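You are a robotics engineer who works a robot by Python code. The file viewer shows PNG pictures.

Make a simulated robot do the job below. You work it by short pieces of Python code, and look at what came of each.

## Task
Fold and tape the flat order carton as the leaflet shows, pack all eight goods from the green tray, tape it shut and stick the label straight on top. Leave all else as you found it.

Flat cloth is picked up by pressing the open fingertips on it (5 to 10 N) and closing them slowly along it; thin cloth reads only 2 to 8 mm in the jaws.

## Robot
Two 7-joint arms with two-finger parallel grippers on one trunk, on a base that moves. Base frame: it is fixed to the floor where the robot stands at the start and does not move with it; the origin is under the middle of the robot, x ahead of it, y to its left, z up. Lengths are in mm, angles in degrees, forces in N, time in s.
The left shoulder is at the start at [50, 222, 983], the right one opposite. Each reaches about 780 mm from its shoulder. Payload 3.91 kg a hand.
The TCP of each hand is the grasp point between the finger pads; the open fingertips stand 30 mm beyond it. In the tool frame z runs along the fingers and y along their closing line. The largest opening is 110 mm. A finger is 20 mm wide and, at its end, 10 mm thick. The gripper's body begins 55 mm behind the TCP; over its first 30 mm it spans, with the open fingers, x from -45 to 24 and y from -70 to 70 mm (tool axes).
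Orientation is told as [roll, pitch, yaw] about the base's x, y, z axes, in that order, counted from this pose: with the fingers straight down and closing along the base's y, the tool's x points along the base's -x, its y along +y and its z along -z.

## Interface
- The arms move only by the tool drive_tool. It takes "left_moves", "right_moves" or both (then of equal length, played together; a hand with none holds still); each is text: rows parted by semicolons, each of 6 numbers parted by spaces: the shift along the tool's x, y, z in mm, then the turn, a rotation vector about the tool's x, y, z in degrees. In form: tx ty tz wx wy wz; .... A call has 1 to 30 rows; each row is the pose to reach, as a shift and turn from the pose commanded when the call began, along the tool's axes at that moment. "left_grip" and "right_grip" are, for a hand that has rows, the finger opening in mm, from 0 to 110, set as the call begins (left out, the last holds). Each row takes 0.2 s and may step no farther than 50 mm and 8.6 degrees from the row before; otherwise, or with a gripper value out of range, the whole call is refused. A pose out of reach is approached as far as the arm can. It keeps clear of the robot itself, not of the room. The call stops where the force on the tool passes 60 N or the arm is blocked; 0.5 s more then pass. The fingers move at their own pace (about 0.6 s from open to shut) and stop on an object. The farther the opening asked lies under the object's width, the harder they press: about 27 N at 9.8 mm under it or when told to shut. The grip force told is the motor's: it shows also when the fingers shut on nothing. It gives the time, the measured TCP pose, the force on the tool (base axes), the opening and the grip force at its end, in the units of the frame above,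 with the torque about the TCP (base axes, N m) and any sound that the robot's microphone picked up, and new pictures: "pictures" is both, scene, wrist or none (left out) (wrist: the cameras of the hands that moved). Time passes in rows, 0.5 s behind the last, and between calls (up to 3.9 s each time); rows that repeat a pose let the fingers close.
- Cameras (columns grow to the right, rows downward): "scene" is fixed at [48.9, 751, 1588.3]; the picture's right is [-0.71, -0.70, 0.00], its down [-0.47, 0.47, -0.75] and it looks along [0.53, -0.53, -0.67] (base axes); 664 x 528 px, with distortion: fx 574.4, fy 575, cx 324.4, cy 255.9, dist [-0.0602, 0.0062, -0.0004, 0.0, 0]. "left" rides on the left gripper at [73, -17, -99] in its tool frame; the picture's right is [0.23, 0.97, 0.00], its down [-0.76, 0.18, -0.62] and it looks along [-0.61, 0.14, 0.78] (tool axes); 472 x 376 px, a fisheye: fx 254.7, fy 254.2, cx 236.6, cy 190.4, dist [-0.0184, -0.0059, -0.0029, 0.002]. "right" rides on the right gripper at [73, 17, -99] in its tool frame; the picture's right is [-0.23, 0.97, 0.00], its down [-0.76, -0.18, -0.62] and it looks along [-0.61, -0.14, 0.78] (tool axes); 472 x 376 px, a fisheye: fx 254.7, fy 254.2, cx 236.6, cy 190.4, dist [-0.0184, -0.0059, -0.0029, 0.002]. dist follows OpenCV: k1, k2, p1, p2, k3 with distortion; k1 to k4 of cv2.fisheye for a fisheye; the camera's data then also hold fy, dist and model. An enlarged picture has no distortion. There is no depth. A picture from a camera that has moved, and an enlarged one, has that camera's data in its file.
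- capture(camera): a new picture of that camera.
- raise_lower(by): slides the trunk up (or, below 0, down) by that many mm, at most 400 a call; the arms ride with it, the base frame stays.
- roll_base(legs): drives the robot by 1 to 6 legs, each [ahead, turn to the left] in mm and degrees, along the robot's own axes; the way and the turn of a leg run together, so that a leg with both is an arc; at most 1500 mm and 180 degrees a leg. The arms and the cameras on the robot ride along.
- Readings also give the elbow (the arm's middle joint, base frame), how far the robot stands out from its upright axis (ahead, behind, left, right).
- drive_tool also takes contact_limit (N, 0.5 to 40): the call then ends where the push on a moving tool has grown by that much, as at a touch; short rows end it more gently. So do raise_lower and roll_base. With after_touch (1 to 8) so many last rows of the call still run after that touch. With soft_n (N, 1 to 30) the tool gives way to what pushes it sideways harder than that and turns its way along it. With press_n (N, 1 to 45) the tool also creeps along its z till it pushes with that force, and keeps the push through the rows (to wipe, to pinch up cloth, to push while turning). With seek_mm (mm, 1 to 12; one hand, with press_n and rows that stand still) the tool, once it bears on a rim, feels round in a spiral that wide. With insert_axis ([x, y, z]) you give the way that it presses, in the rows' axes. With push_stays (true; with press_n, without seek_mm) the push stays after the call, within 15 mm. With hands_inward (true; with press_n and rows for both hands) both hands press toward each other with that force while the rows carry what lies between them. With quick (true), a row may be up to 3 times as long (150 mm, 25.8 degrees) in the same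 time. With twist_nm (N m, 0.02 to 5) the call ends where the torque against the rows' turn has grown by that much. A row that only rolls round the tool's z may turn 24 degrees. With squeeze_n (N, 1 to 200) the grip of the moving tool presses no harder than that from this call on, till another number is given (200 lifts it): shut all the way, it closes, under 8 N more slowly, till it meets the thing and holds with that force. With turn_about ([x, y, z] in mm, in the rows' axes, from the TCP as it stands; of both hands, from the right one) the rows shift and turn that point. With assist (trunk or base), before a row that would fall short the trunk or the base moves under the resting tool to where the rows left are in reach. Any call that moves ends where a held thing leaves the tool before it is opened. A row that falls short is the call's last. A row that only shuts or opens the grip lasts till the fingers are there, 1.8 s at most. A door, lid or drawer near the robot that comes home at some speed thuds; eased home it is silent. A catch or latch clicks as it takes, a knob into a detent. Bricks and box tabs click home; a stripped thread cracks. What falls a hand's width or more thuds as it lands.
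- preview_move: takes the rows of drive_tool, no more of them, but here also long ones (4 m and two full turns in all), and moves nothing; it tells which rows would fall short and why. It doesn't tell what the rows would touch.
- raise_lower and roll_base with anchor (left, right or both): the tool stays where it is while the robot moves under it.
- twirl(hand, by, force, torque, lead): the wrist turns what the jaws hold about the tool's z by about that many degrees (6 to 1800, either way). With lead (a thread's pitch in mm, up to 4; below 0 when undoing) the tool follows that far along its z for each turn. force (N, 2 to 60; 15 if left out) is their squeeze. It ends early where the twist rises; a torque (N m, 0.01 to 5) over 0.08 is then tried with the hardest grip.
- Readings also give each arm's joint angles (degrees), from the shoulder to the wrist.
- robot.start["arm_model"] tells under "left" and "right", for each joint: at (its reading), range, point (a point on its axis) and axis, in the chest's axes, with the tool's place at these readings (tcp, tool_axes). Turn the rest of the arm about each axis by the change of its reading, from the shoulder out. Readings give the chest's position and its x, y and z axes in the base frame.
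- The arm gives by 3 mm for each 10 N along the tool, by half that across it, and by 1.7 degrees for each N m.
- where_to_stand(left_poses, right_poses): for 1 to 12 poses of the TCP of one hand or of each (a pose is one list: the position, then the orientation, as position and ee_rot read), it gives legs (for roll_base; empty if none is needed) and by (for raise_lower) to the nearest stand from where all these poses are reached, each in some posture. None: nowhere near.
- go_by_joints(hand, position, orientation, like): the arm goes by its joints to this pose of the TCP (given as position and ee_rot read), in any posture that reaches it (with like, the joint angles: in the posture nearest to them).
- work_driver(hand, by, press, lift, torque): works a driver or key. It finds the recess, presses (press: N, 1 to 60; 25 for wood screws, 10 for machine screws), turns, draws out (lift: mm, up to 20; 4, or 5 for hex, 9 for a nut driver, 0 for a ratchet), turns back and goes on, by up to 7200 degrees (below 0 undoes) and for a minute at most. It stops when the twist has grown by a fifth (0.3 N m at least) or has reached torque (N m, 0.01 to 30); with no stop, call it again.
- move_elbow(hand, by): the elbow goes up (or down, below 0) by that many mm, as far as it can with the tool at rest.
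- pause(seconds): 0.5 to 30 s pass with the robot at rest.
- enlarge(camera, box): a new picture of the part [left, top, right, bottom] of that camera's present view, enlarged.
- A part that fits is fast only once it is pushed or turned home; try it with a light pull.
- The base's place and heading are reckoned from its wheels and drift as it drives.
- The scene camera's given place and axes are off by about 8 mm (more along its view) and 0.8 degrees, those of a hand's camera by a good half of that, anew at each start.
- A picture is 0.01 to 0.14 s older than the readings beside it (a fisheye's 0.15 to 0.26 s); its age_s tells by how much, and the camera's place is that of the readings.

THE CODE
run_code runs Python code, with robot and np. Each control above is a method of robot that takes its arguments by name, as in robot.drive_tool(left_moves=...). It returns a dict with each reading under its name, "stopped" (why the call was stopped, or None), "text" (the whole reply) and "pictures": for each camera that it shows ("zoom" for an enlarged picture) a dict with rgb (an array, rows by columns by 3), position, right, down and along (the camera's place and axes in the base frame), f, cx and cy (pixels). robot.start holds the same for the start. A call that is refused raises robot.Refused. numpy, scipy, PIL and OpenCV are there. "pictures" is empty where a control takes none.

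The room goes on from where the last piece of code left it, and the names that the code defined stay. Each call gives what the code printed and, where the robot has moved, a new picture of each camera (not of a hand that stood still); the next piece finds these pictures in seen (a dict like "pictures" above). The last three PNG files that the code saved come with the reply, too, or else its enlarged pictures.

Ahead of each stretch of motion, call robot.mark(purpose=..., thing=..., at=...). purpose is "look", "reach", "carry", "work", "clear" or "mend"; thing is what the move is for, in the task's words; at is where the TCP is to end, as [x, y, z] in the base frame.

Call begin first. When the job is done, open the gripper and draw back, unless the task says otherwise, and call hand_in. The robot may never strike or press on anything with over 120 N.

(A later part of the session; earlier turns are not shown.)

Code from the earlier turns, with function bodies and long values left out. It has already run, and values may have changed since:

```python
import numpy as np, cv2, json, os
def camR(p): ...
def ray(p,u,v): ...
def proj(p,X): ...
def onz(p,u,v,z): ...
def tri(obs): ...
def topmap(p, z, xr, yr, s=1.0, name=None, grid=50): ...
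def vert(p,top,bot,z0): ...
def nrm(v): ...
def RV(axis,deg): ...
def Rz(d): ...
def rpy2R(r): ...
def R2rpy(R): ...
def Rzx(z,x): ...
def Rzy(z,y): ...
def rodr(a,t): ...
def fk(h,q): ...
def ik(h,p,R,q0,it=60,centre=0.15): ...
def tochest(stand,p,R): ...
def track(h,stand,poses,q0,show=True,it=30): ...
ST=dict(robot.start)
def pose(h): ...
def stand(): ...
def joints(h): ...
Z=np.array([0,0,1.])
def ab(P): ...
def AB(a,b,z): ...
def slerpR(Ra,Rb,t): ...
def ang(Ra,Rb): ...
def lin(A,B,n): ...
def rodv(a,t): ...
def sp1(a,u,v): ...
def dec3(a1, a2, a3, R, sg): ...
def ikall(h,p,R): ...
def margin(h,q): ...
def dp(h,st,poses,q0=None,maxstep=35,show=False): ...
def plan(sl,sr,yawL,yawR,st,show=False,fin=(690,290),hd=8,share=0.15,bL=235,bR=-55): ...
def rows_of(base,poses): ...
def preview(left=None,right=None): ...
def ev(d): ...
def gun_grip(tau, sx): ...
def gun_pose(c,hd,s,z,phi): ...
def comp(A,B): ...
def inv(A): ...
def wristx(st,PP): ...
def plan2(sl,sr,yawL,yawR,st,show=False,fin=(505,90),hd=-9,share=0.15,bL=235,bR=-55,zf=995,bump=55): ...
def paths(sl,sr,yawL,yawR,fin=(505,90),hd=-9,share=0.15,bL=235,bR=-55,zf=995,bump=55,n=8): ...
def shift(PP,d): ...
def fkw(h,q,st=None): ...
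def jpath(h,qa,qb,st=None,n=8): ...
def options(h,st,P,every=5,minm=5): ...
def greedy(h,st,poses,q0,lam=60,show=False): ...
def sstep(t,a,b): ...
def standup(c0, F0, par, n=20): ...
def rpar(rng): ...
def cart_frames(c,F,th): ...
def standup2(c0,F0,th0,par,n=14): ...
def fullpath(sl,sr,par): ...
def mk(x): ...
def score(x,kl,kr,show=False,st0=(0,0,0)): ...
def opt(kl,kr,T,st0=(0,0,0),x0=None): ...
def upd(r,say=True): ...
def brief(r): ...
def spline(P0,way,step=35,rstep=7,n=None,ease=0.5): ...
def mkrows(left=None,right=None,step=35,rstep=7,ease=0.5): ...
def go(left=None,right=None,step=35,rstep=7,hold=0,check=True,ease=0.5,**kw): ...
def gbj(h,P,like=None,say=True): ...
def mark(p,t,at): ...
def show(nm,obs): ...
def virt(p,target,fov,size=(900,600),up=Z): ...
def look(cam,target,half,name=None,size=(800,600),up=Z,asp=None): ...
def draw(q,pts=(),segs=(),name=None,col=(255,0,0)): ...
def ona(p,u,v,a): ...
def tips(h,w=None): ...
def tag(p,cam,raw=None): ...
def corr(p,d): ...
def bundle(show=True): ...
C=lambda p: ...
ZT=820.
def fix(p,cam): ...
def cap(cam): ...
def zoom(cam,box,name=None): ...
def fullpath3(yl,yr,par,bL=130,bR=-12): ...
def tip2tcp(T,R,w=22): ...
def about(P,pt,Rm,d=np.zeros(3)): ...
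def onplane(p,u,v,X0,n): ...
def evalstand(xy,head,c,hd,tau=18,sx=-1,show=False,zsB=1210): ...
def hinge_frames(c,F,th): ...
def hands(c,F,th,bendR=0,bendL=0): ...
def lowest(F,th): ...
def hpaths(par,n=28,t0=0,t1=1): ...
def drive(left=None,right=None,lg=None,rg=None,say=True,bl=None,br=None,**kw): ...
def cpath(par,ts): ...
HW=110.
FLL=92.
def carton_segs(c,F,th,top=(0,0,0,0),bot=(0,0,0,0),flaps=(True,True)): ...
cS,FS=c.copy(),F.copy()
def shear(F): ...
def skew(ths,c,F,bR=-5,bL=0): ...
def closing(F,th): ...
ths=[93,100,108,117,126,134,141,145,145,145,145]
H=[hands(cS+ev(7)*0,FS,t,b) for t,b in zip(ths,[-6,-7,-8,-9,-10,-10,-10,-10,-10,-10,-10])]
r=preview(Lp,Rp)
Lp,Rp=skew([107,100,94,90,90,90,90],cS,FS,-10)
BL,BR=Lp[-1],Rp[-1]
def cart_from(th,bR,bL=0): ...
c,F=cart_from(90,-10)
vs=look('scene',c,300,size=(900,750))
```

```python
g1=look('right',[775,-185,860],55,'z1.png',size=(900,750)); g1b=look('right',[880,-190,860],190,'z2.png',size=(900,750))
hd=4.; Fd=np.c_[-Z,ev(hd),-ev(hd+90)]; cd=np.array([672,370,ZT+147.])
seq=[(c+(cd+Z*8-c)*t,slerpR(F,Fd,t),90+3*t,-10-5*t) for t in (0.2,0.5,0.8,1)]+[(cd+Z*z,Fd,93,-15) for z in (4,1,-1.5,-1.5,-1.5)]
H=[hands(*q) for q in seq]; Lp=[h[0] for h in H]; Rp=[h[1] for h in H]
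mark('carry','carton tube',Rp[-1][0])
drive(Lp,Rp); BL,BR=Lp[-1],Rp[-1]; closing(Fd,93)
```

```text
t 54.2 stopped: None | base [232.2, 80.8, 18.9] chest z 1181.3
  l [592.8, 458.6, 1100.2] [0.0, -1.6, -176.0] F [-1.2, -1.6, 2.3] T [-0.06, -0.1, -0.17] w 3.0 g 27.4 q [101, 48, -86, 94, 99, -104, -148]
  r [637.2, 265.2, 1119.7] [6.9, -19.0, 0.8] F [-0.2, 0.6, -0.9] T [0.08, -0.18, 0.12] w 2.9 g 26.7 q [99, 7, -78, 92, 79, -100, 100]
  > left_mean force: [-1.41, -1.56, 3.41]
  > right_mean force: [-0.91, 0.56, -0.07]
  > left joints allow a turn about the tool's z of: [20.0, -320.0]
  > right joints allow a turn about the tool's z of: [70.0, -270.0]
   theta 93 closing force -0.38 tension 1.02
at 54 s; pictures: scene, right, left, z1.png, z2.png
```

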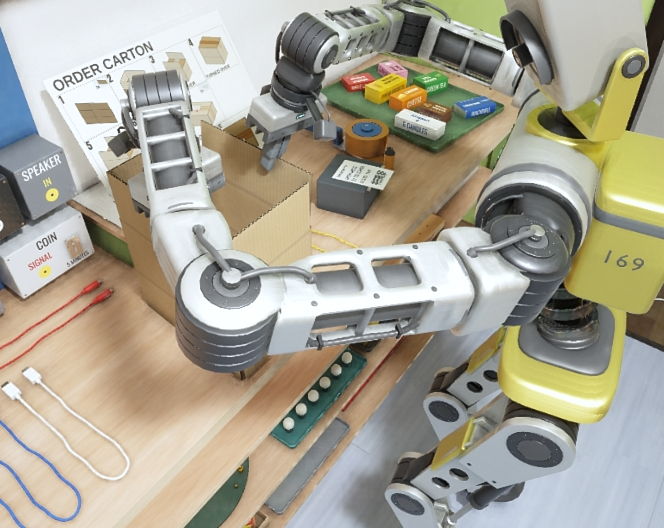

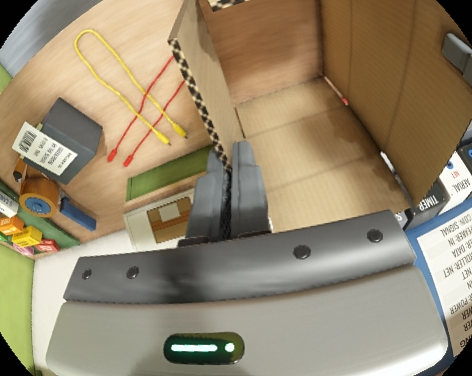

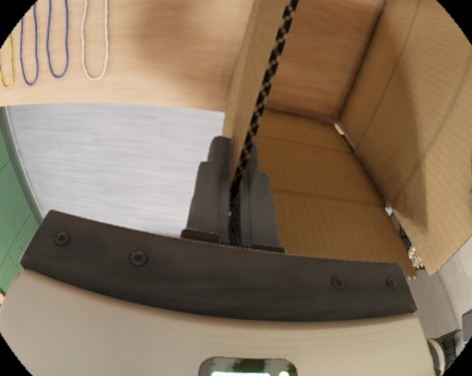

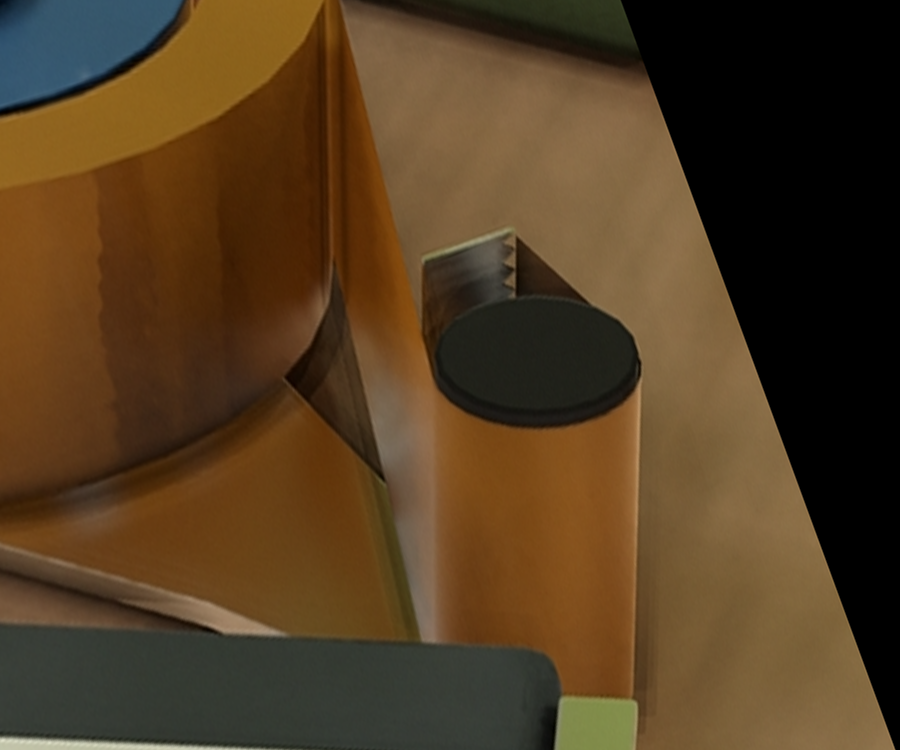

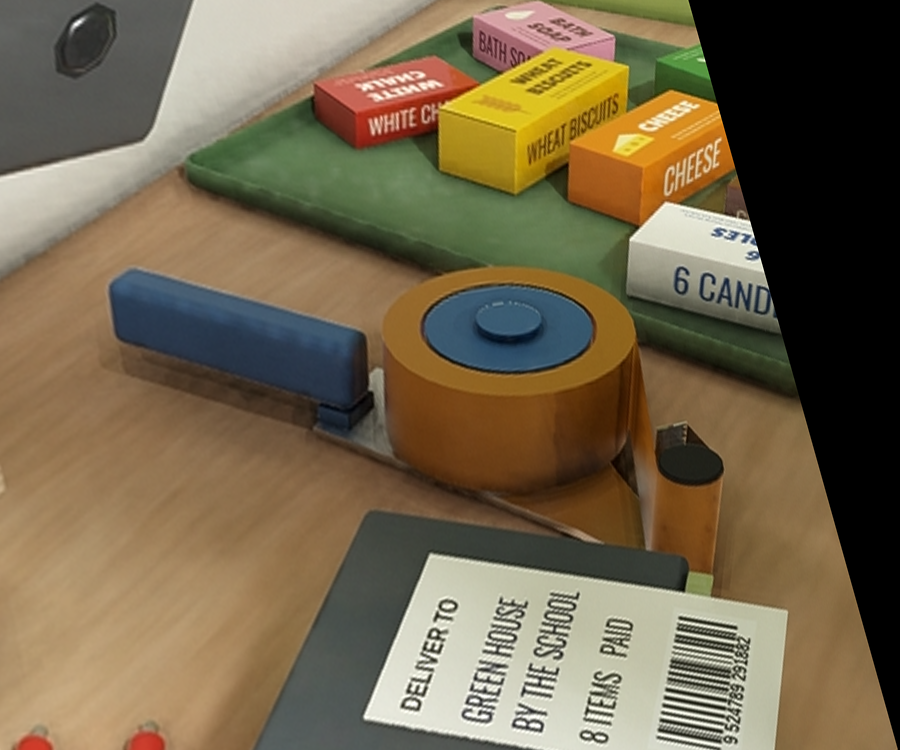

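```python
class Box: pass
K=Box(); K.c=np.array([672,370.,0]); K.hd=4.; K.zh=ZT+FLL+HW
def E(e,n,z): return K.c+e*ev(K.hd)+n*ev(K.hd+90)+z*Z
def toE(P): d=np.array(P)-K.c; return np.array([d@ev(K.hd),d@ev(K.hd+90),d[2]])
def tool(fwd,side=0,yaw=0,cam=-1):
    """fingers down, tips leaning far by fwd and left by side; camera near (-1) or far (+1); carton axes"""
    R=Rzx(-Z,[cam,0,0]); return Rz(K.hd)@RV([1,0,0],side)@RV([0,1,0],-fwd)@Rz(yaw)@R
def touch(R,P,nrml,w=0,ythick=10):
    """TCP such that the fingertip block just touches the plane through P with this normal"""
    cs=np.array([[x,s*y,30] for x in (-10,10) for s in (-1,1) for y in (w/2,w/2+ythick-3)])@R.T
    tipc=R@[0,0,30]; return P-tipc-nrml*((cs-tipc)@nrml).min()
def sflap(end,beta,r,R,w,n=0,gap=0):
    b=np.radians(beta); e=ev(K.hd)*end; f=Z*np.cos(b)-e*np.sin(b); no=e*np.cos(b)+Z*np.sin(b)
    return touch(R,E(end*132,n,K.zh)+f*r+no*(1.5+gap),no,w),R
def short_paths(betas,w=70):
    Lp=[];Rp=[]
    for b in betas:
        Lp.append(sflap(-1,b,64,tool(np.interp(b,[0,90,135],[40,38,30]),0,0,+1),w))
        Rp.append(sflap(+1,b,64,tool(np.interp(b,[0,40,90,135],[8,15,15,15]),np.interp(b,[0,40,90,135],[18,10,0,0]),0,-1),w))
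    return Lp,Rp
Lp,Rp=short_paths([0,20,40,60,90,115,135])
s0=stand()
for hdg in (19,27,35,42):
  for zs in (1181,1235):
    st=(s0[0],s0[1],hdg,zs); print(hdg,zs,dp('left',st,[pose('left')]+lin(pose('left'),Lp[0],4)+Lp,q0=joints('left'))[0],dp('right',st,[pose('right')]+lin(pose('right'),Rp[0],4)+Rp,q0=joints('right'))[0])
st=(s0[0],s0[1],35,1215); dp('left',st,[pose('left')]+lin(pose('left'),Lp[0],4)+Lp,q0=joints('left'),show=True); dp('right',st,[pose('right')]+lin(pose('right'),Rp[0],4)+Rp,q0=joints('right'),show=True);
```

```text
19 1181 -4 -999
19 1235 -999 -999
27 1181 2 -999
27 1235 0 13
35 1181 9 27
35 1235 6 27
42 1181 8 27
42 1235 9 26
l 0 [  98.   23.  -88.   76.   97.  -98. -157.] margin 15 psi 95 elbow [ 321.  531. 1255.]
l 1 [  98.   31.  -87.   95.   93.  -89. -147.] margin 25 psi 95 elbow [ 284.  554. 1254.]
l 2 [ 103.   38.  -92.  111.   89.  -78. -137.] margin 33 psi 100 elbow [ 251.  566. 1270.]
l 3 [  96.   42.  -84.  125.   76.  -77. -127.] margin 19 psi 95 elbow [ 231.  576. 1242.]
l 4 [ 100.   46.  -90.  137.   64.  -71. -113.] margin 7 psi 100 elbow [ 214.  579. 1252.]
l 5 [ 100.   46.  -90.  137.   64.  -71. -113.] margin 7 psi 100 elbow [ 214.  579. 1252.]
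l 6 [  99.   42.  -90.  131.   64.  -71. -115.] margin 13 psi 100 elbow [ 232.  575. 1250.]
l 7 [  97.   39.  -91.  126.   62.  -69. -117.] margin 18 psi 100 elbow [ 249.  570. 1244.]
l 8 [  95.   37.  -92.  123.   60.  -68. -118.] margin 21 psi 100 elbow [ 261.  566. 1236.]
l 9 [  92.   35.  -95.  120.   57.  -66. -117.] margin 24 psi 100 elbow [ 269.  563. 1222.]
l 10 [  90.   33.  -96.  117.   59.  -66. -120.] margin 27 psi 100 elbow [ 278.  560. 1214.]
l 11 [  89.   33.  -97.  116.   60.  -67. -121.] margin 28 psi 100 elbow [ 280.  559. 1208.]
r 0 [109.  28. -96. 110.  87. -89. 114.] margin 26 psi 110 elbow [ 684.  -26. 1303.]
r 1 [ 114.   27. -105.   99.   93.  -78.  104.] margin 37 psi 115 elbow [ 677.  -25. 1323.]
r 2 [ 110.   25. -103.   86.   94.  -76.   93.] margin 39 psi 110 elbow [ 682.  -13. 1304.]
r 3 [ 108.   21. -105.   71.  100.  -72.   81.] margin 42 psi 110 elbow [ 678.   10. 1298.]
r 4 [ 98.  14. -90.  49.  95. -77.  67.] margin 37 psi 95 elbow [ 672.   49. 1258.]
r 5 [ 98.  14. -90.  49.  95. -77.  67.] margin 37 psi 95 elbow [ 672.   49. 1258.]
r 6 [103.  14. -99.  56.  97. -76.  74.] margin 37 psi 105 elbow [ 668.   49. 1278.]
r 7 [ 105.   13. -102.   62.   94.  -77.   81.] margin 36 psi 110 elbow [ 664.   53. 1287.]
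r 8 [ 103.   11. -101.   63.   91.  -81.   84.] margin 34 psi 110 elbow [ 661.   63. 1279.]
r 9 [  99.    7. -101.   61.   88.  -84.   85.] margin 30 psi 110 elbow [ 653.   84. 1257.]
r 10 [ 94.   7. -98.  60.  82. -84.  85.] margin 30 psi 105 elbow [ 656.   85. 1232.]
r 11 [ 90.   6. -94.  57.  77. -84.  83.] margin 29 psi 100 elbow [ 655.   87. 1212.]
at 54 s; pictures: none, as the robot has not moved
```

```python
mark('reach','short bottom flaps',pose('right')[0])
upd(robot.roll_base(legs=[[0,16]],anchor='both'))
```

```text
t 57.5 stopped: None | base [236.1, 78.9, 35.0] chest z 1182.5
  l [593.7, 458.6, 1099.8] [0.1, -1.6, -175.9] F [-0.3, -1.0, 3.7] T [-0.06, -0.24, 0.0] w 3.0 g 26.9 q [100, 22, -85, 74, 97, -102, -158]
  r [637.2, 265.7, 1120.1] [6.7, -18.9, 1.3] F [-0.1, 2.4, -0.8] T [0.18, -0.17, 0.26] w 2.9 g 27.0 q [98, 26, -76, 108, 81, -106, 111]
at 58 s; pictures: scene
```

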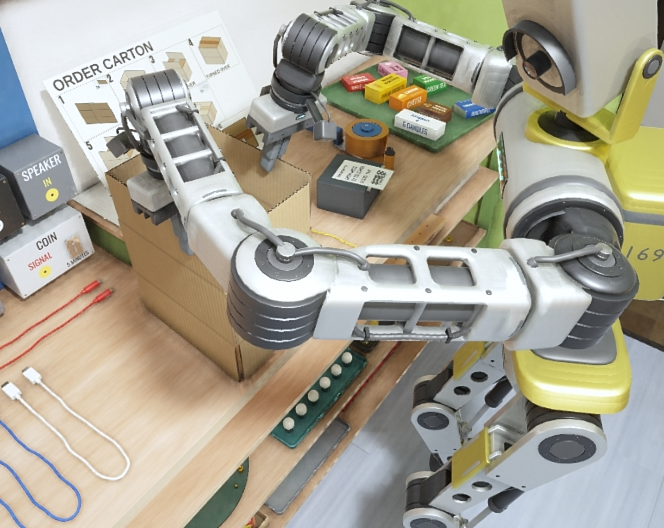

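```python
def tcp_of(tip,R): return tip-30*R[:,2],R
pl,Rl=pose('left'); pr,Rr=pose('right')
RL1=tool(28,0,0,+1); RR1=tool(8,16,0,-1)
Lw=[(pl+Z*25,Rl),(pl+Z*56+E(-10,-10,0)-K.c,slerpR(Rl,RL1,0.25)),tcp_of(E(-168,0,1130),RL1)]
Rw=[(pr+Z*20,Rr),(pr+Z*42+E(20,5,0)-K.c,slerpR(Rr,RR1,0.2)),tcp_of(E(165,0,1138),RR1)]
mark('reach','short bottom flaps',Rw[-1][0])
a,b=mkrows(Lw,Rw,step=28); a=[pose('left')]+a; b=[pose('right')]+b
r=preview(a,b); print(r['text'])
if 'every' in r['text']:
    drive(a,b,lg=70,rg=70)
    def show_box(th=90,top=(0,0,0,0),name='z1.png',cam='scene',half=260,flaps=(True,True),bot=(0,0,0,0)):
        c=E(0,0,K.zh-HW/2); F=np.c_[-Z,ev(K.hd),-ev(K.hd+90)]
        q=look(cam,c+Z*40,half,size=(900,750)); draw(q,segs=carton_segs(c,F,th,top=top,flaps=flaps,bot=bot),name=name); return q
    vs=show_box()
```

```text
every row is in reach
t 61.9 stopped: None | base [236.2, 78.9, 35.0] chest z 1182.5
  l [489.6, 357.2, 1155.6] [0.1, 28.2, -176.0] F [-0.5, -0.4, -0.6] T [0.01, 0.02, -0.04] w 70.1 g 0.1 q [105, 42, -73, 128, 91, -88, -122]
  r [831.9, 372.5, 1166.4] [16.2, -7.7, 1.7] F [-0.3, 0.2, 0.8] T [-0.02, 0.03, -0.01] w 70.0 g 0.0 q [105, -2, -78, 13, 87, -90, 49]
  > left joints allow a turn about the tool's z of: [50.0, -290.0]
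  > right joints allow a turn about the tool's z of: [0.0, 0.0]
at 62 s; pictures: scene, right, left, z1.png
```

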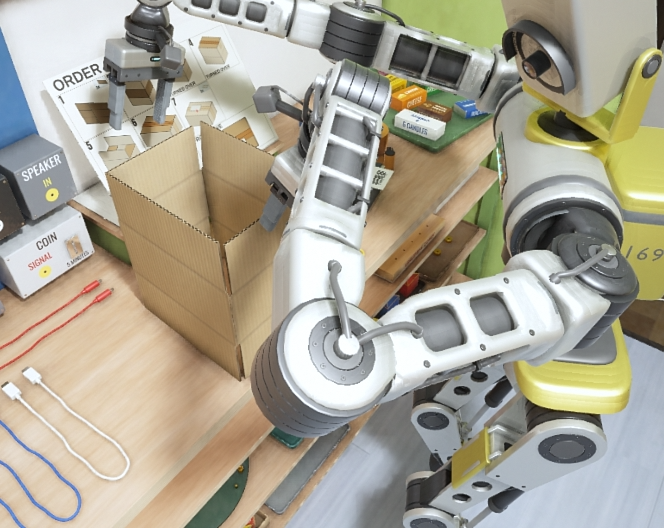

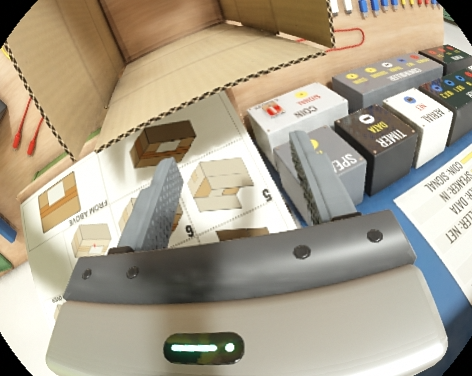

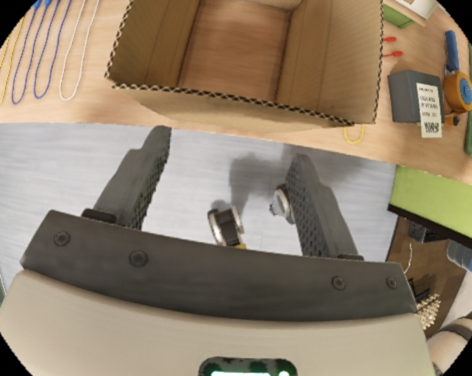

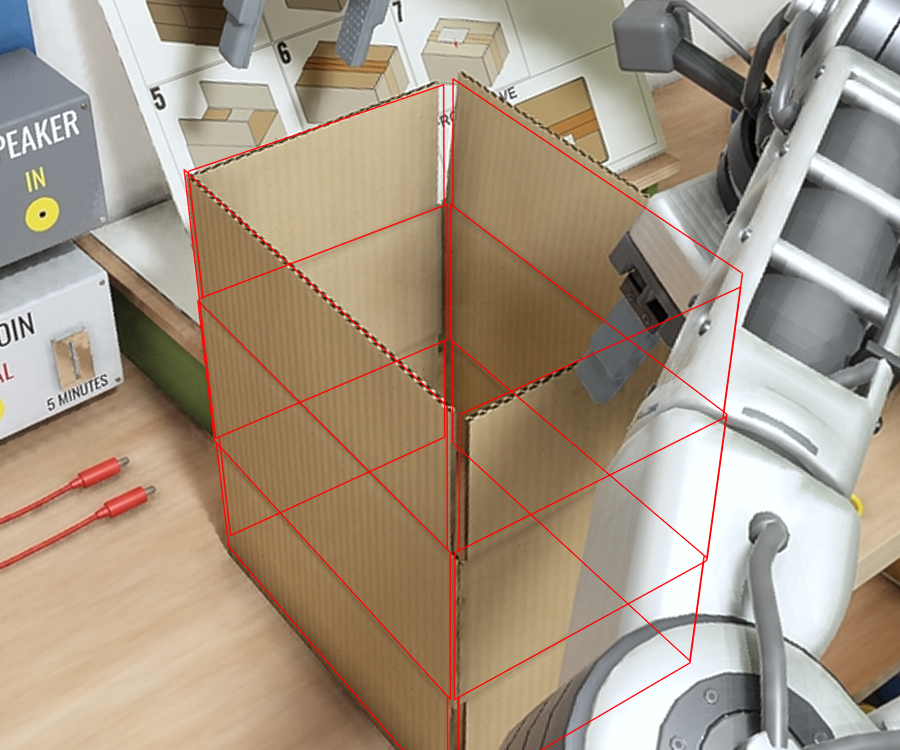

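```python
def TLs(b): return tool(np.interp(b,[0,90,135],[30,38,30]),0,0,+1)
def TRs(b): return tool(np.interp(b,[0,40,90,135],[8,15,15,15]),np.interp(b,[0,40,90,135],[16,10,0,0]),0,-1)
def SL(b,gap=0,r=62): return sflap(-1,b,r,TLs(b),70,gap=gap)
def SR(b,gap=0,r=62): return sflap(+1,b,r,TRs(b),70,gap=gap)
a,b=mkrows([SL(0,16),SL(0,3)],[SR(0,16),SR(0,3)],step=25)
bs=[2,6,12,20,30,40,50,50,50]
a+=[SL(x) for x in bs]; b+=[SR(x) for x in bs]
r=preview(a,b); print(r['text'])
if 'every' in r['text']:
    mark('work','fold the short bottom flaps',b[-1][0])
    drive(a,b); vs=show_box(top=(0,0,50,50))
```

```text
every row is in reach
t 64.7 stopped: None | base [236.1, 78.9, 35.0] chest z 1180.8
  l [567.7, 361.9, 1089.3] [0.1, 34.3, -176.4] F [-3.5, -0.3, 1.9] T [-0.08, 0.08, -0.21] w 70.2 g 0.1 q [96, 36, -83, 121, 71, -77, -124]
  r [759.4, 372.4, 1102.9] [8.4, -15.5, 2.0] F [3.3, 0.6, 3.2] T [-0.16, -0.16, 0.15] w 70.0 g 0.1 q [98, 11, -82, 60, 78, -91, 80]
  > left_mean force: [-4.07, -0.23, 0.96]
  > right_mean force: [3.22, -0.01, 3.15]
  > left joints allow a turn about the tool's z of: [50.0, -320.0]
  > right joints allow a turn about the tool's z of: [90.0, -250.0]
at 65 s; pictures: scene, right, left, z1.png
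```

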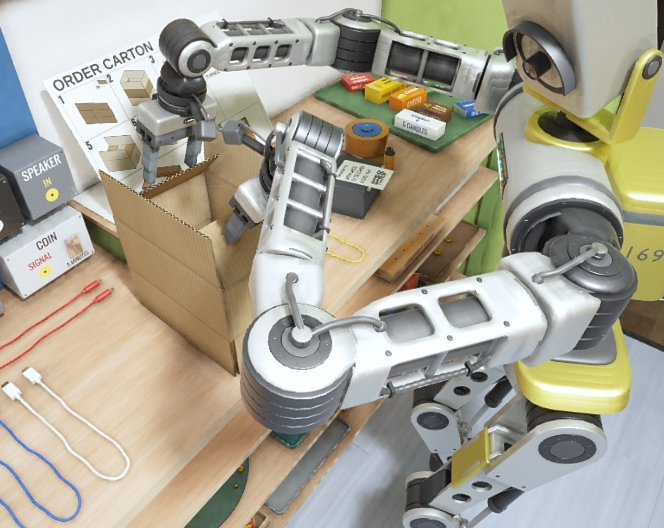

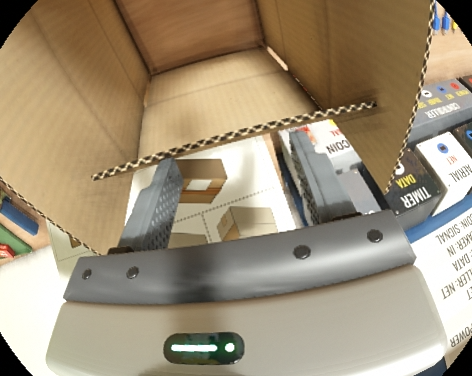

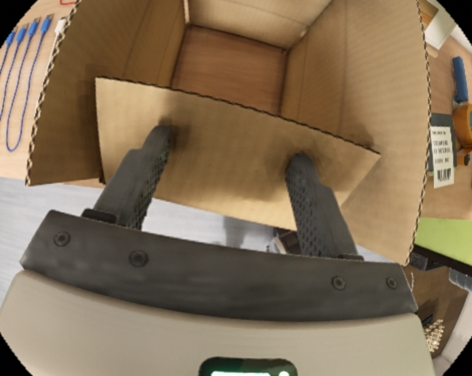

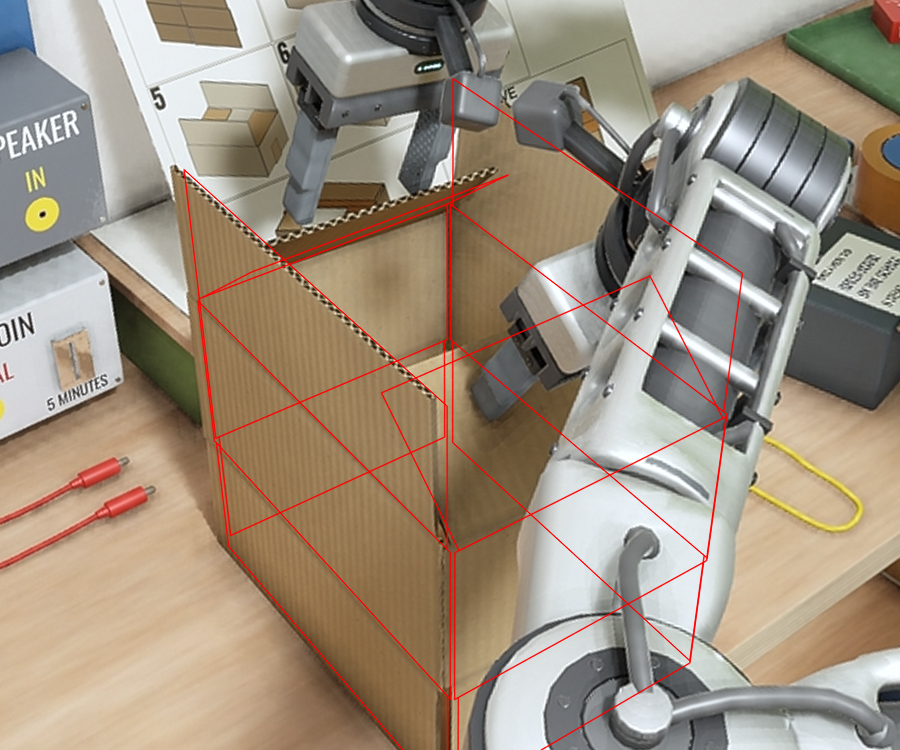

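```python
K.c=E(5,4,0)
bs=[58,66,74,82,90,98,106,114,122,130,130,130]
a=[SL(x) for x in bs]; b=[SR(x) for x in bs]
r=preview(a,b); print(r['text'])
if 'every' in r['text']:
    mark('work','fold the short bottom flaps',b[-1][0])
    drive(a,b,contact_limit=9); vs=show_box(top=(0,0,130,130))
    print(toE(pose('left')[0]),toE(a[-1][0]),toE(pose('right')[0]),toE(b[-1][0]))
```

```text
every row is in reach
t 69.4 stopped: None | base [236.1, 78.9, 35.0] chest z 1183.1
  l [586.5, 369.8, 1017.8] [-0.5, 31.4, -176.0] F [1.7, 0.7, 2.6] T [0.14, -0.08, -0.06] w 70.1 g 0.1 q [88, 33, -89, 116, 63, -72, -124]
  r [745.9, 378.5, 1015.6] [-0.4, -14.7, 4.0] F [-1.4, -0.3, 3.3] T [-0.15, 0.01, -0.09] w 70.1 g 0.0 q [91, 5, -88, 55, 75, -90, 80]
  > left_mean force: [2.2, -0.31, 3.02]
  > right_mean force: [-2.22, -0.32, 2.83]
  > left joints allow a turn about the tool's z of: [50.0, -340.0]
  > right joints allow a turn about the tool's z of: [90.0, -250.0]
[ -90.31    1.76 1017.8 ] [ -92.87    0.   1016.28] [  69.31   -0.68 1015.6 ] [  73.06   -0.   1015.51]
at 69 s; pictures: scene, right, left, z1.png
```

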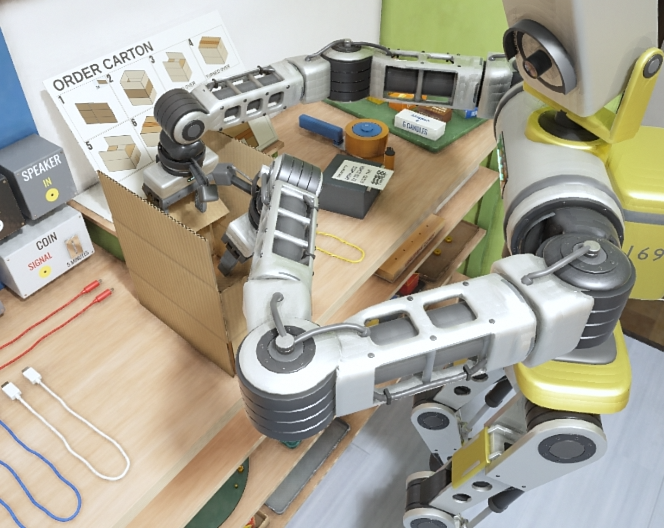

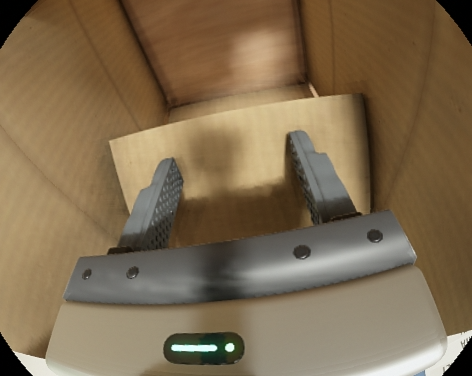

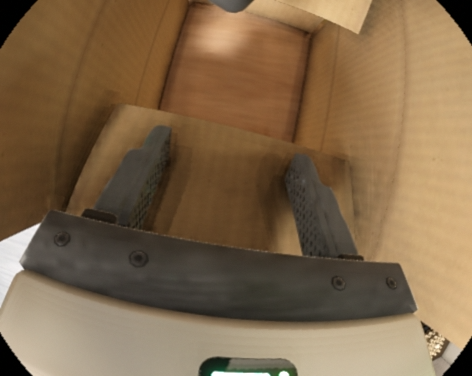

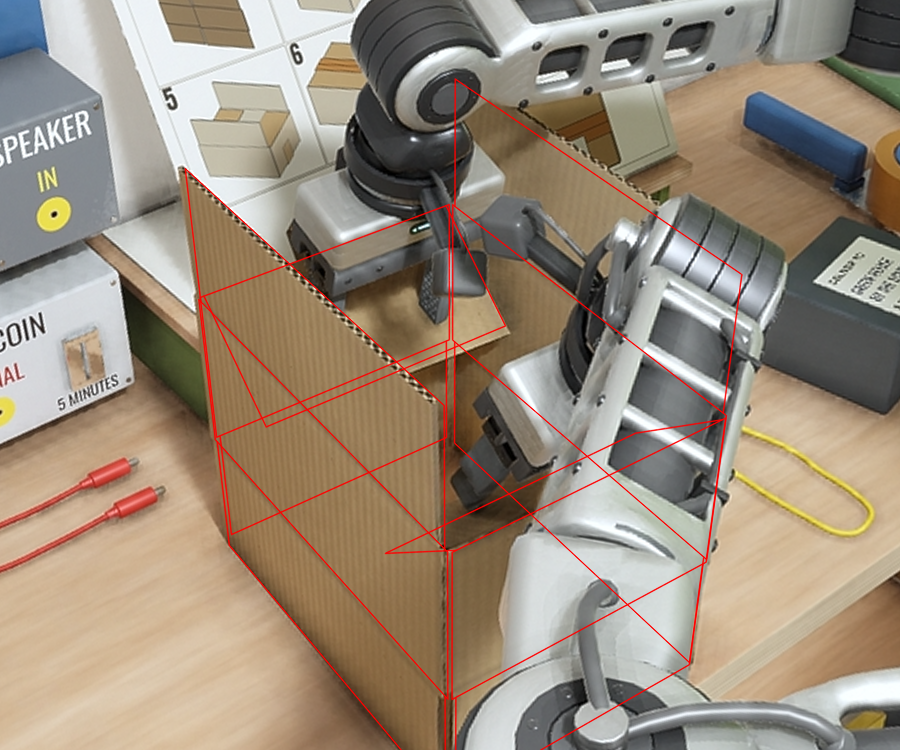

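```python
bs=[122,113,104,95,95,95]
a=[SL(x) for x in bs]; b=[SR(x) for x in bs]
mark('clear','short bottom flaps',b[-1][0])
drive(a,b); vs=show_box(top=(0,0,95,95))
```

```text
t 70.6 stopped: None | base [236.2, 78.9, 35.0] chest z 1185.0
  l [587.9, 367.2, 1046.5] [0.0, 36.9, -176.0] F [1.3, 1.0, 1.6] T [0.05, -0.01, -0.05] w 70.1 g 0.0 q [89, 35, -87, 119, 61, -71, -123]
  r [740.2, 378.7, 1047.8] [0.4, -14.8, 3.8] F [0.4, -0.2, 0.7] T [-0.03, -0.02, 0.02] w 69.9 g 0.1 q [94, 5, -88, 56, 77, -92, 81]
  > left_mean force: [0.83, 0.22, 1.22]
  > right_mean force: [0.17, -0.27, 1.14]
  > left joints allow a turn about the tool's z of: [80.0, -340.0]
  > right joints allow a turn about the tool's z of: [90.0, -250.0]
at 71 s; pictures: scene, right, left, z1.png
```

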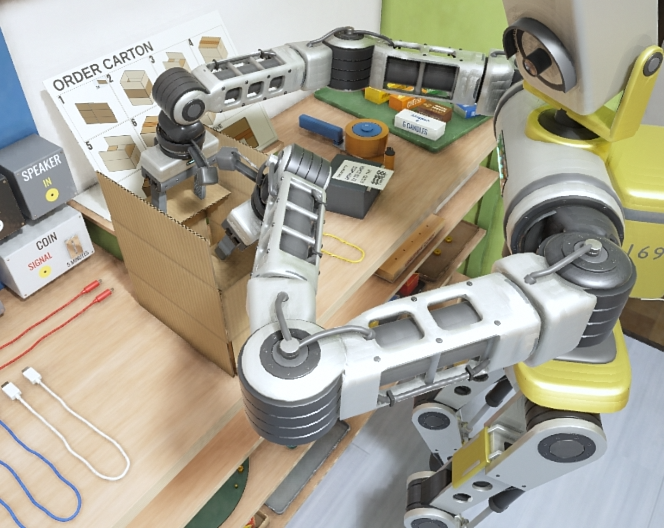

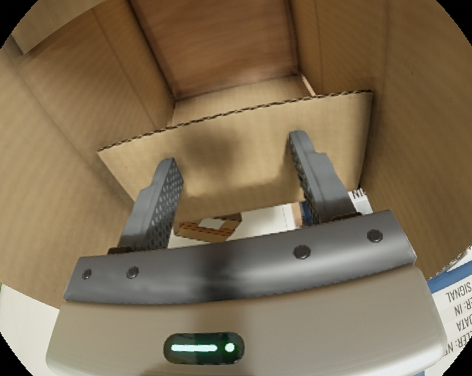

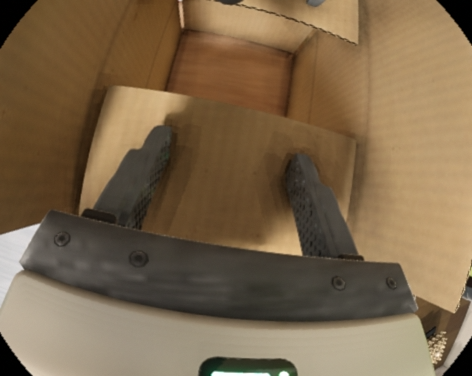

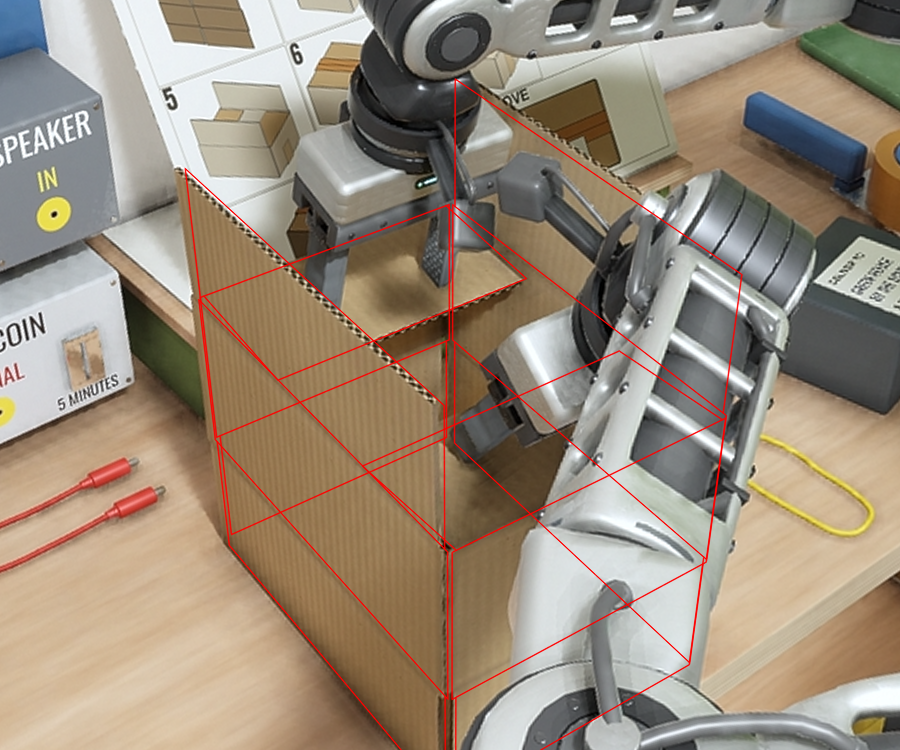

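```python
def lflap(side,beta,r,R,w,e=0,gap=0):
    b=np.radians(beta); n=ev(K.hd+90)*side; f=Z*np.cos(b)-n*np.sin(b); no=n*np.cos(b)+Z*np.sin(b)
    return touch(R,E(e,side*92.5,K.zh+3)+f*r+no*(1.5+gap),no,w),R
def TLl(b): return tool(0,np.interp(b,[0,60,90],[-22,-15,-8]),90,+1)
def TRl(b): return tool(0,np.interp(b,[0,90],[45,55]),90,-1)
def LL(b,gap=0,r=66): return lflap(+1,b,r,TLl(b),50,-70,gap)
def LR(b,gap=0,r=62): return lflap(-1,b,r,TRl(b),80,-30,gap)
pl,Rl=pose('left'); pr,Rr=pose('right')
Lw=[tcp_of(E(-85,5,1085),slerpR(Rl,TLl(0),0.1)),tcp_of(E(-85,55,1134),slerpR(Rl,TLl(0),0.55)),tcp_of(E(-72,118,1132),slerpR(Rl,TLl(0),0.92)),LL(0,22)]
Rw=[tcp_of(E(70,-5,1085),slerpR(Rr,TRl(0),0.1)),tcp_of(E(45,-55,1140),slerpR(Rr,TRl(0),0.5)),tcp_of(E(-15,-122,1138),slerpR(Rr,TRl(0),0.9)),LR(0,22)]
a,b=mkrows(Lw,Rw,step=30); print(len(a))
bs=[0,15,30,45,60,75,90]
print(preview(a+[LL(x) for x in bs],b+[LR(x) for x in bs])['text'])
def lowtip(PP,w): return [np.round(min((toE(p+R@[x,y,30]) for x in(-10,10) for y in (-w/2-10,w/2+10)),key=lambda q:q[2])).astype(int).tolist() for p,R in PP]
print(lowtip(a,50)); print(lowtip(b,80))
dp('left',stand(),a[::3]+[LL(x) for x in bs[::2]],q0=joints('left'),show=True); dp('right',stand(),b[::3]+[LR(x) for x in bs[::2]],q0=joints('right'),show=True);
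```

```text
18
every row is in reach
[[-84, 35, 1034], [-91, 36, 1054], [-97, 37, 1073], [-101, 39, 1084], [-104, 42, 1094], [-107, 47, 1104], [-111, 52, 1112], [-114, 58, 1119], [-116, 64, 1124], [-118, 70, 1126], [-107, 95, 1127], [-107, 105, 1126], [-107, 115, 1126], [-106, 124, 1126], [-106, 129, 1127], [-105, 132, 1124], [-105, 134, 1106], [-105, 135, 1087]]
[[63, -50, 1032], [65, -52, 1052], [67, -54, 1072], [69, -57, 1085], [72, -62, 1097], [74, -69, 1109], [75, -78, 1118], [75, -86, 1126], [74, -94, 1129], [71, -103, 1130], [64, -114, 1130], [56, -125, 1130], [48, -133, 1130], [40, -137, 1130], [33, -137, 1129], [28, -135, 1118], [23, -132, 1097], [20, -130, 1080]]
l 0 [  92.   35.  -85.  119.   65.  -74. -121.] margin 25 psi 95 elbow [ 271.  564. 1194.]
l 1 [ 108.   34.  -91.  115.   83.  -73. -115.] margin 29 psi 105 elbow [ 263.  555. 1265.]
l 2 [ 122.   31. -102.  103.  104.  -72. -110.] margin 41 psi 115 elbow [ 258.  534. 1321.]
l 3 [ 123.   28. -106.   88.  118.  -79. -104.] margin 36 psi 115 elbow [ 267.  525. 1329.]
l 4 [ 124.   24. -117.   71.  134.  -84. -103.] margin 30 psi 120 elbow [ 283.  512. 1334.]
l 5 [ 120.   21. -120.   56.  142.  -92.  -98.] margin 22 psi 120 elbow [ 305.  509. 1318.]
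l 6 [ 114.   23. -115.   60.  138.  -89.  -90.] margin 26 psi 115 elbow [ 307.  521. 1292.]
l 7 [ 114.   22. -111.   68.  133.  -85.  -81.] margin 30 psi 115 elbow [ 309.  519. 1295.]
l 8 [ 112.   21. -109.   75.  127.  -81.  -73.] margin 34 psi 115 elbow [ 317.  517. 1286.]
l 9 [ 112.   18. -112.   79.  121.  -77.  -67.] margin 35 psi 120 elbow [ 329.  508. 1286.]
r 0 [ 95.   6. -86.  58.  77. -94.  80.] margin 21 psi 95 elbow [ 656.   86. 1213.]
r 1 [ 113.   10. -107.   65.  100.  -81.   74.] margin 33 psi 120 elbow [ 648.   59. 1297.]
r 2 [ 118.   22. -104.   82.   97.  -74.   63.] margin 41 psi 115 elbow [ 666.   -5. 1313.]
r 3 [117.  38. -99. 100.  94. -67.  47.] margin 44 psi 105 elbow [ 682.  -82. 1295.]
r 4 [101.  53. -78. 115.  92. -68.  27.] margin 29 psi 85 elbow [ 691. -148. 1227.]
r 5 [ 85.  57. -63. 120.  93. -68.  11.] margin 24 psi 75 elbow [ 688. -169. 1180.]
r 6 [ 77.  54. -63. 120.  88. -63.   6.] margin 24 psi 75 elbow [ 690. -157. 1152.]
r 7 [ 75.  49. -63. 117.  82. -60.   7.] margin 27 psi 75 elbow [ 695. -129. 1139.]
r 8 [ 71.  46. -65. 116.  76. -54.   8.] margin 28 psi 75 elbow [ 693. -118. 1121.]
r 9 [ 66.  46. -66. 115.  72. -48.   7.] margin 29 psi 75 elbow [ 688. -120. 1103.]
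at 71 s; pictures: scene
```

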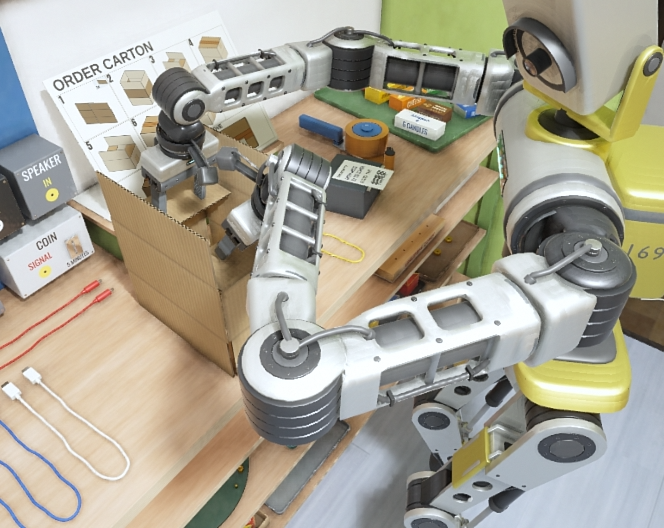

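```python
Rw=[tcp_of(E(70,-2,1092),slerpR(Rr,TRl(0),0.08)),tcp_of(E(45,-50,1147),slerpR(Rr,TRl(0),0.5)),tcp_of(E(-15,-122,1140),slerpR(Rr,TRl(0),0.9)),LR(0,22)]
a,b=mkrows(Lw,Rw,step=30)
mark('reach','long bottom flaps',b[-1][0])
drive(a,b,lg=50,rg=80); vs=show_box(top=(0,0,76,76))
```

```text
t 75.2 stopped: None | base [236.1, 78.9, 35.0] chest z 1182.9
  l [597.4, 505.7, 1117.7] [-0.3, -22.2, -85.9] F [0.6, 1.3, -0.5] T [0.0, 0.01, 0.02] w 50.1 g 0.1 q [96, 24, -77, 54, 109, -105, -84]
  r [659.5, 230.2, 1108.3] [0.1, -45.0, 93.8] F [-0.2, -0.1, 0.3] T [-0.03, 0.0, 0.02] w 80.4 g 0.1 q [82, 60, -68, 122, 92, -60, 3]
  > left joints allow a turn about the tool's z of: [90.0, -260.0]
  > right joints allow a turn about the tool's z of: [170.0, -170.0]
at 75 s; pictures: scene, right, left, z1.png
```

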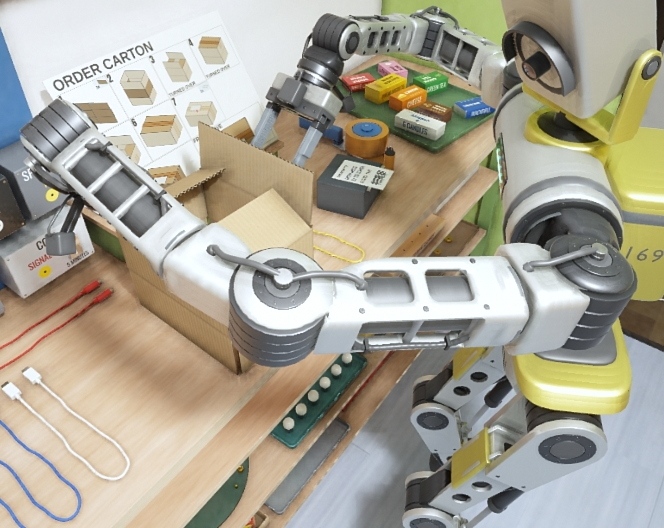

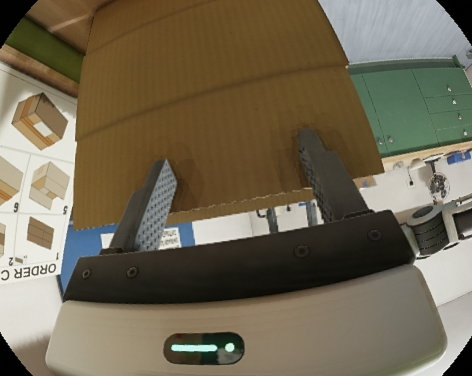

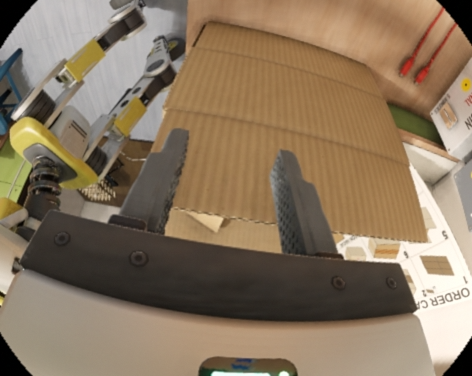

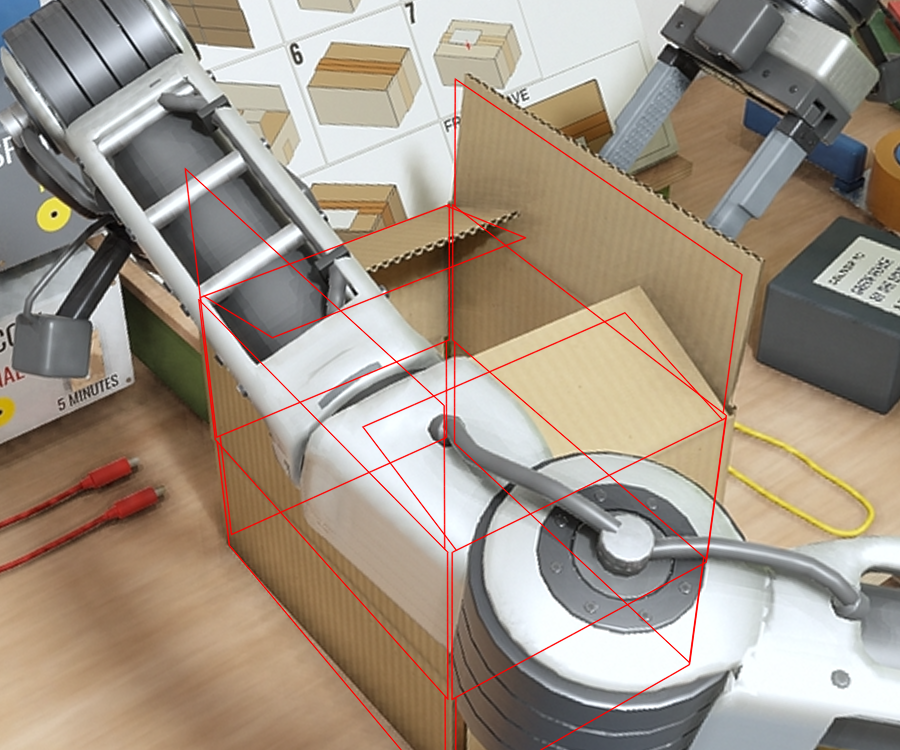

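```python
def boxsegs(th=90,top=(0,0,0,0),bot=(0,0,0,0),flaps=(True,True)):
    return carton_segs(E(0,0,K.zh-HW/2),np.c_[-Z,ev(K.hd),-ev(K.hd+90)],th,top=top,bot=bot,flaps=flaps)
ql=virt(cap('left'),E(-20,92,1000),105,(900,750),up=ev(K.hd)); qr=virt(cap('right'),E(-10,-92,1020),100,(900,750))
draw(ql,segs=boxsegs(top=(0,0,62,62)),name='z1.png'); draw(qr,segs=boxsegs(top=(0,0,62,62)),name='z2.png');
```

```text
at 75 s; pictures: z1.png, z2.png
```

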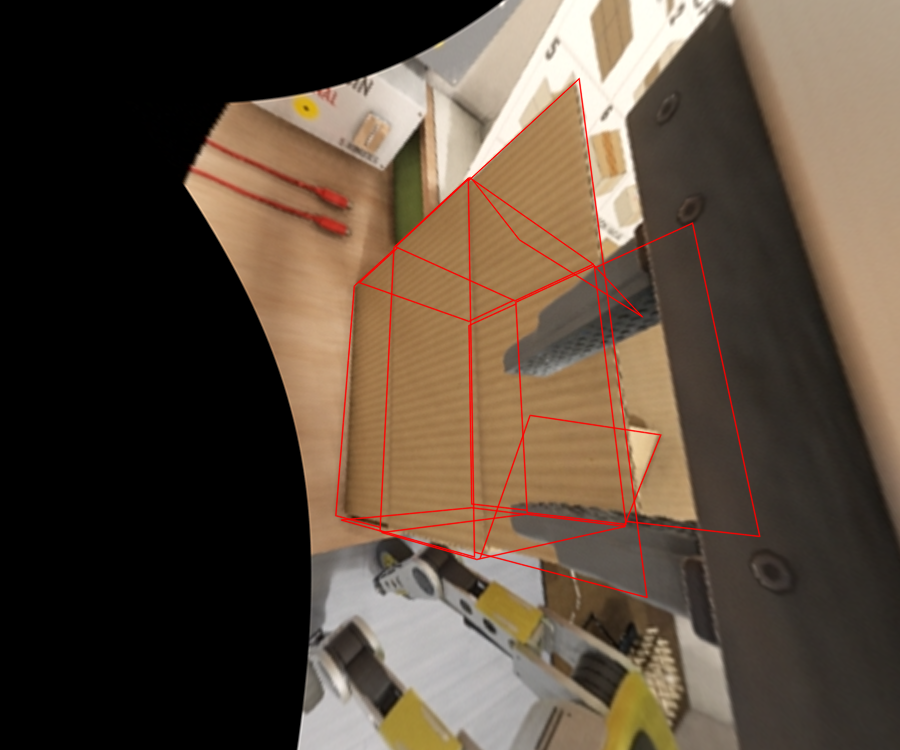

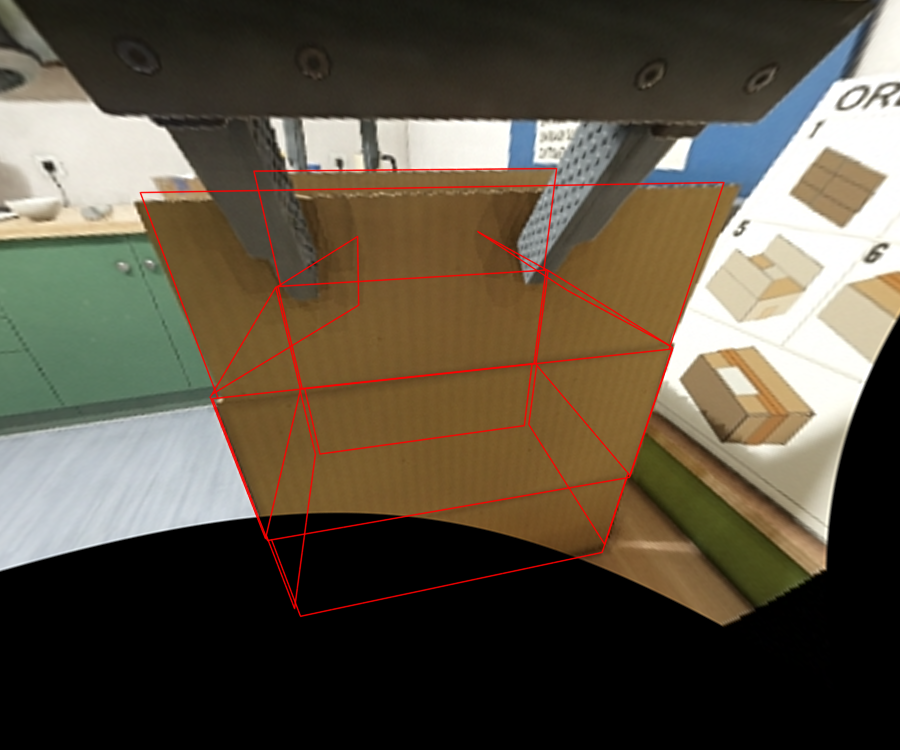

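```python
K.c=E(0,-2,0); K.hd=4.8
def lflap(side,beta,r,R,w,e=0,gap=0):
    b=np.radians(beta); n=ev(K.hd+90)*side; f=Z*np.cos(b)-n*np.sin(b); no=n*np.cos(b)+Z*np.sin(b)
    return touch(R,E(e,side*92.5,K.zh+1)+f*r+no*(1.5+gap),no,w),R
bs=[3,7,12,18,25,33,33,33]
a=[LL(0,10),LL(0,2)]+[LL(x) for x in bs]; b=[LR(0,12),LR(0,4)]+[LR(x) for x in bs]
mark('work','fold the long bottom flaps',LR(90)[0])
drive(a,b,contact_limit=11); vs=show_box(top=(33,33,85,85))
print(toE(pose('left')[0]),toE(a[-1][0]),toE(pose('right')[0]),toE(b[-1][0]))
```

```text
t 77.6 stopped: stopped in row 6 (left hand): the force on the tool changed by as much as was asked; the commanded pose now lies on the row's line, as far along as the tool got | base [236.1, 78.9, 35.0] chest z 1181.6
  l [599.0, 473.9, 1119.1] [0.0, -20.3, -84.9] F [0.3, 3.1, 0.9] T [0.06, 0.0, 0.06] w 50.1 g 0.0 q [96, 25, -78, 63, 109, -102, -76]
  r [656.2, 255.6, 1106.9] [0.1, -45.8, 95.1] F [-0.5, -3.2, -1.1] T [-0.03, 0.02, 0.12] w 80.4 g 0.6 q [82, 55, -69, 119, 90, -59, 4]
  > left joints allow a turn about the tool's z of: [90.0, -270.0]
  > right joints allow a turn about the tool's z of: [160.0, -170.0]
  > stopped in row 6 (left hand): the force on the tool changed by as much as was asked; the commanded pose now lies on the row's line, as far along as the tool got
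[ -69.08  107.71 1119.1 ] [ -70.     72.42 1111.09] [ -30.34 -114.61 1106.9 ] [ -30.    -83.73 1096.42]
at 78 s; pictures: scene, right, left, z1.png
```

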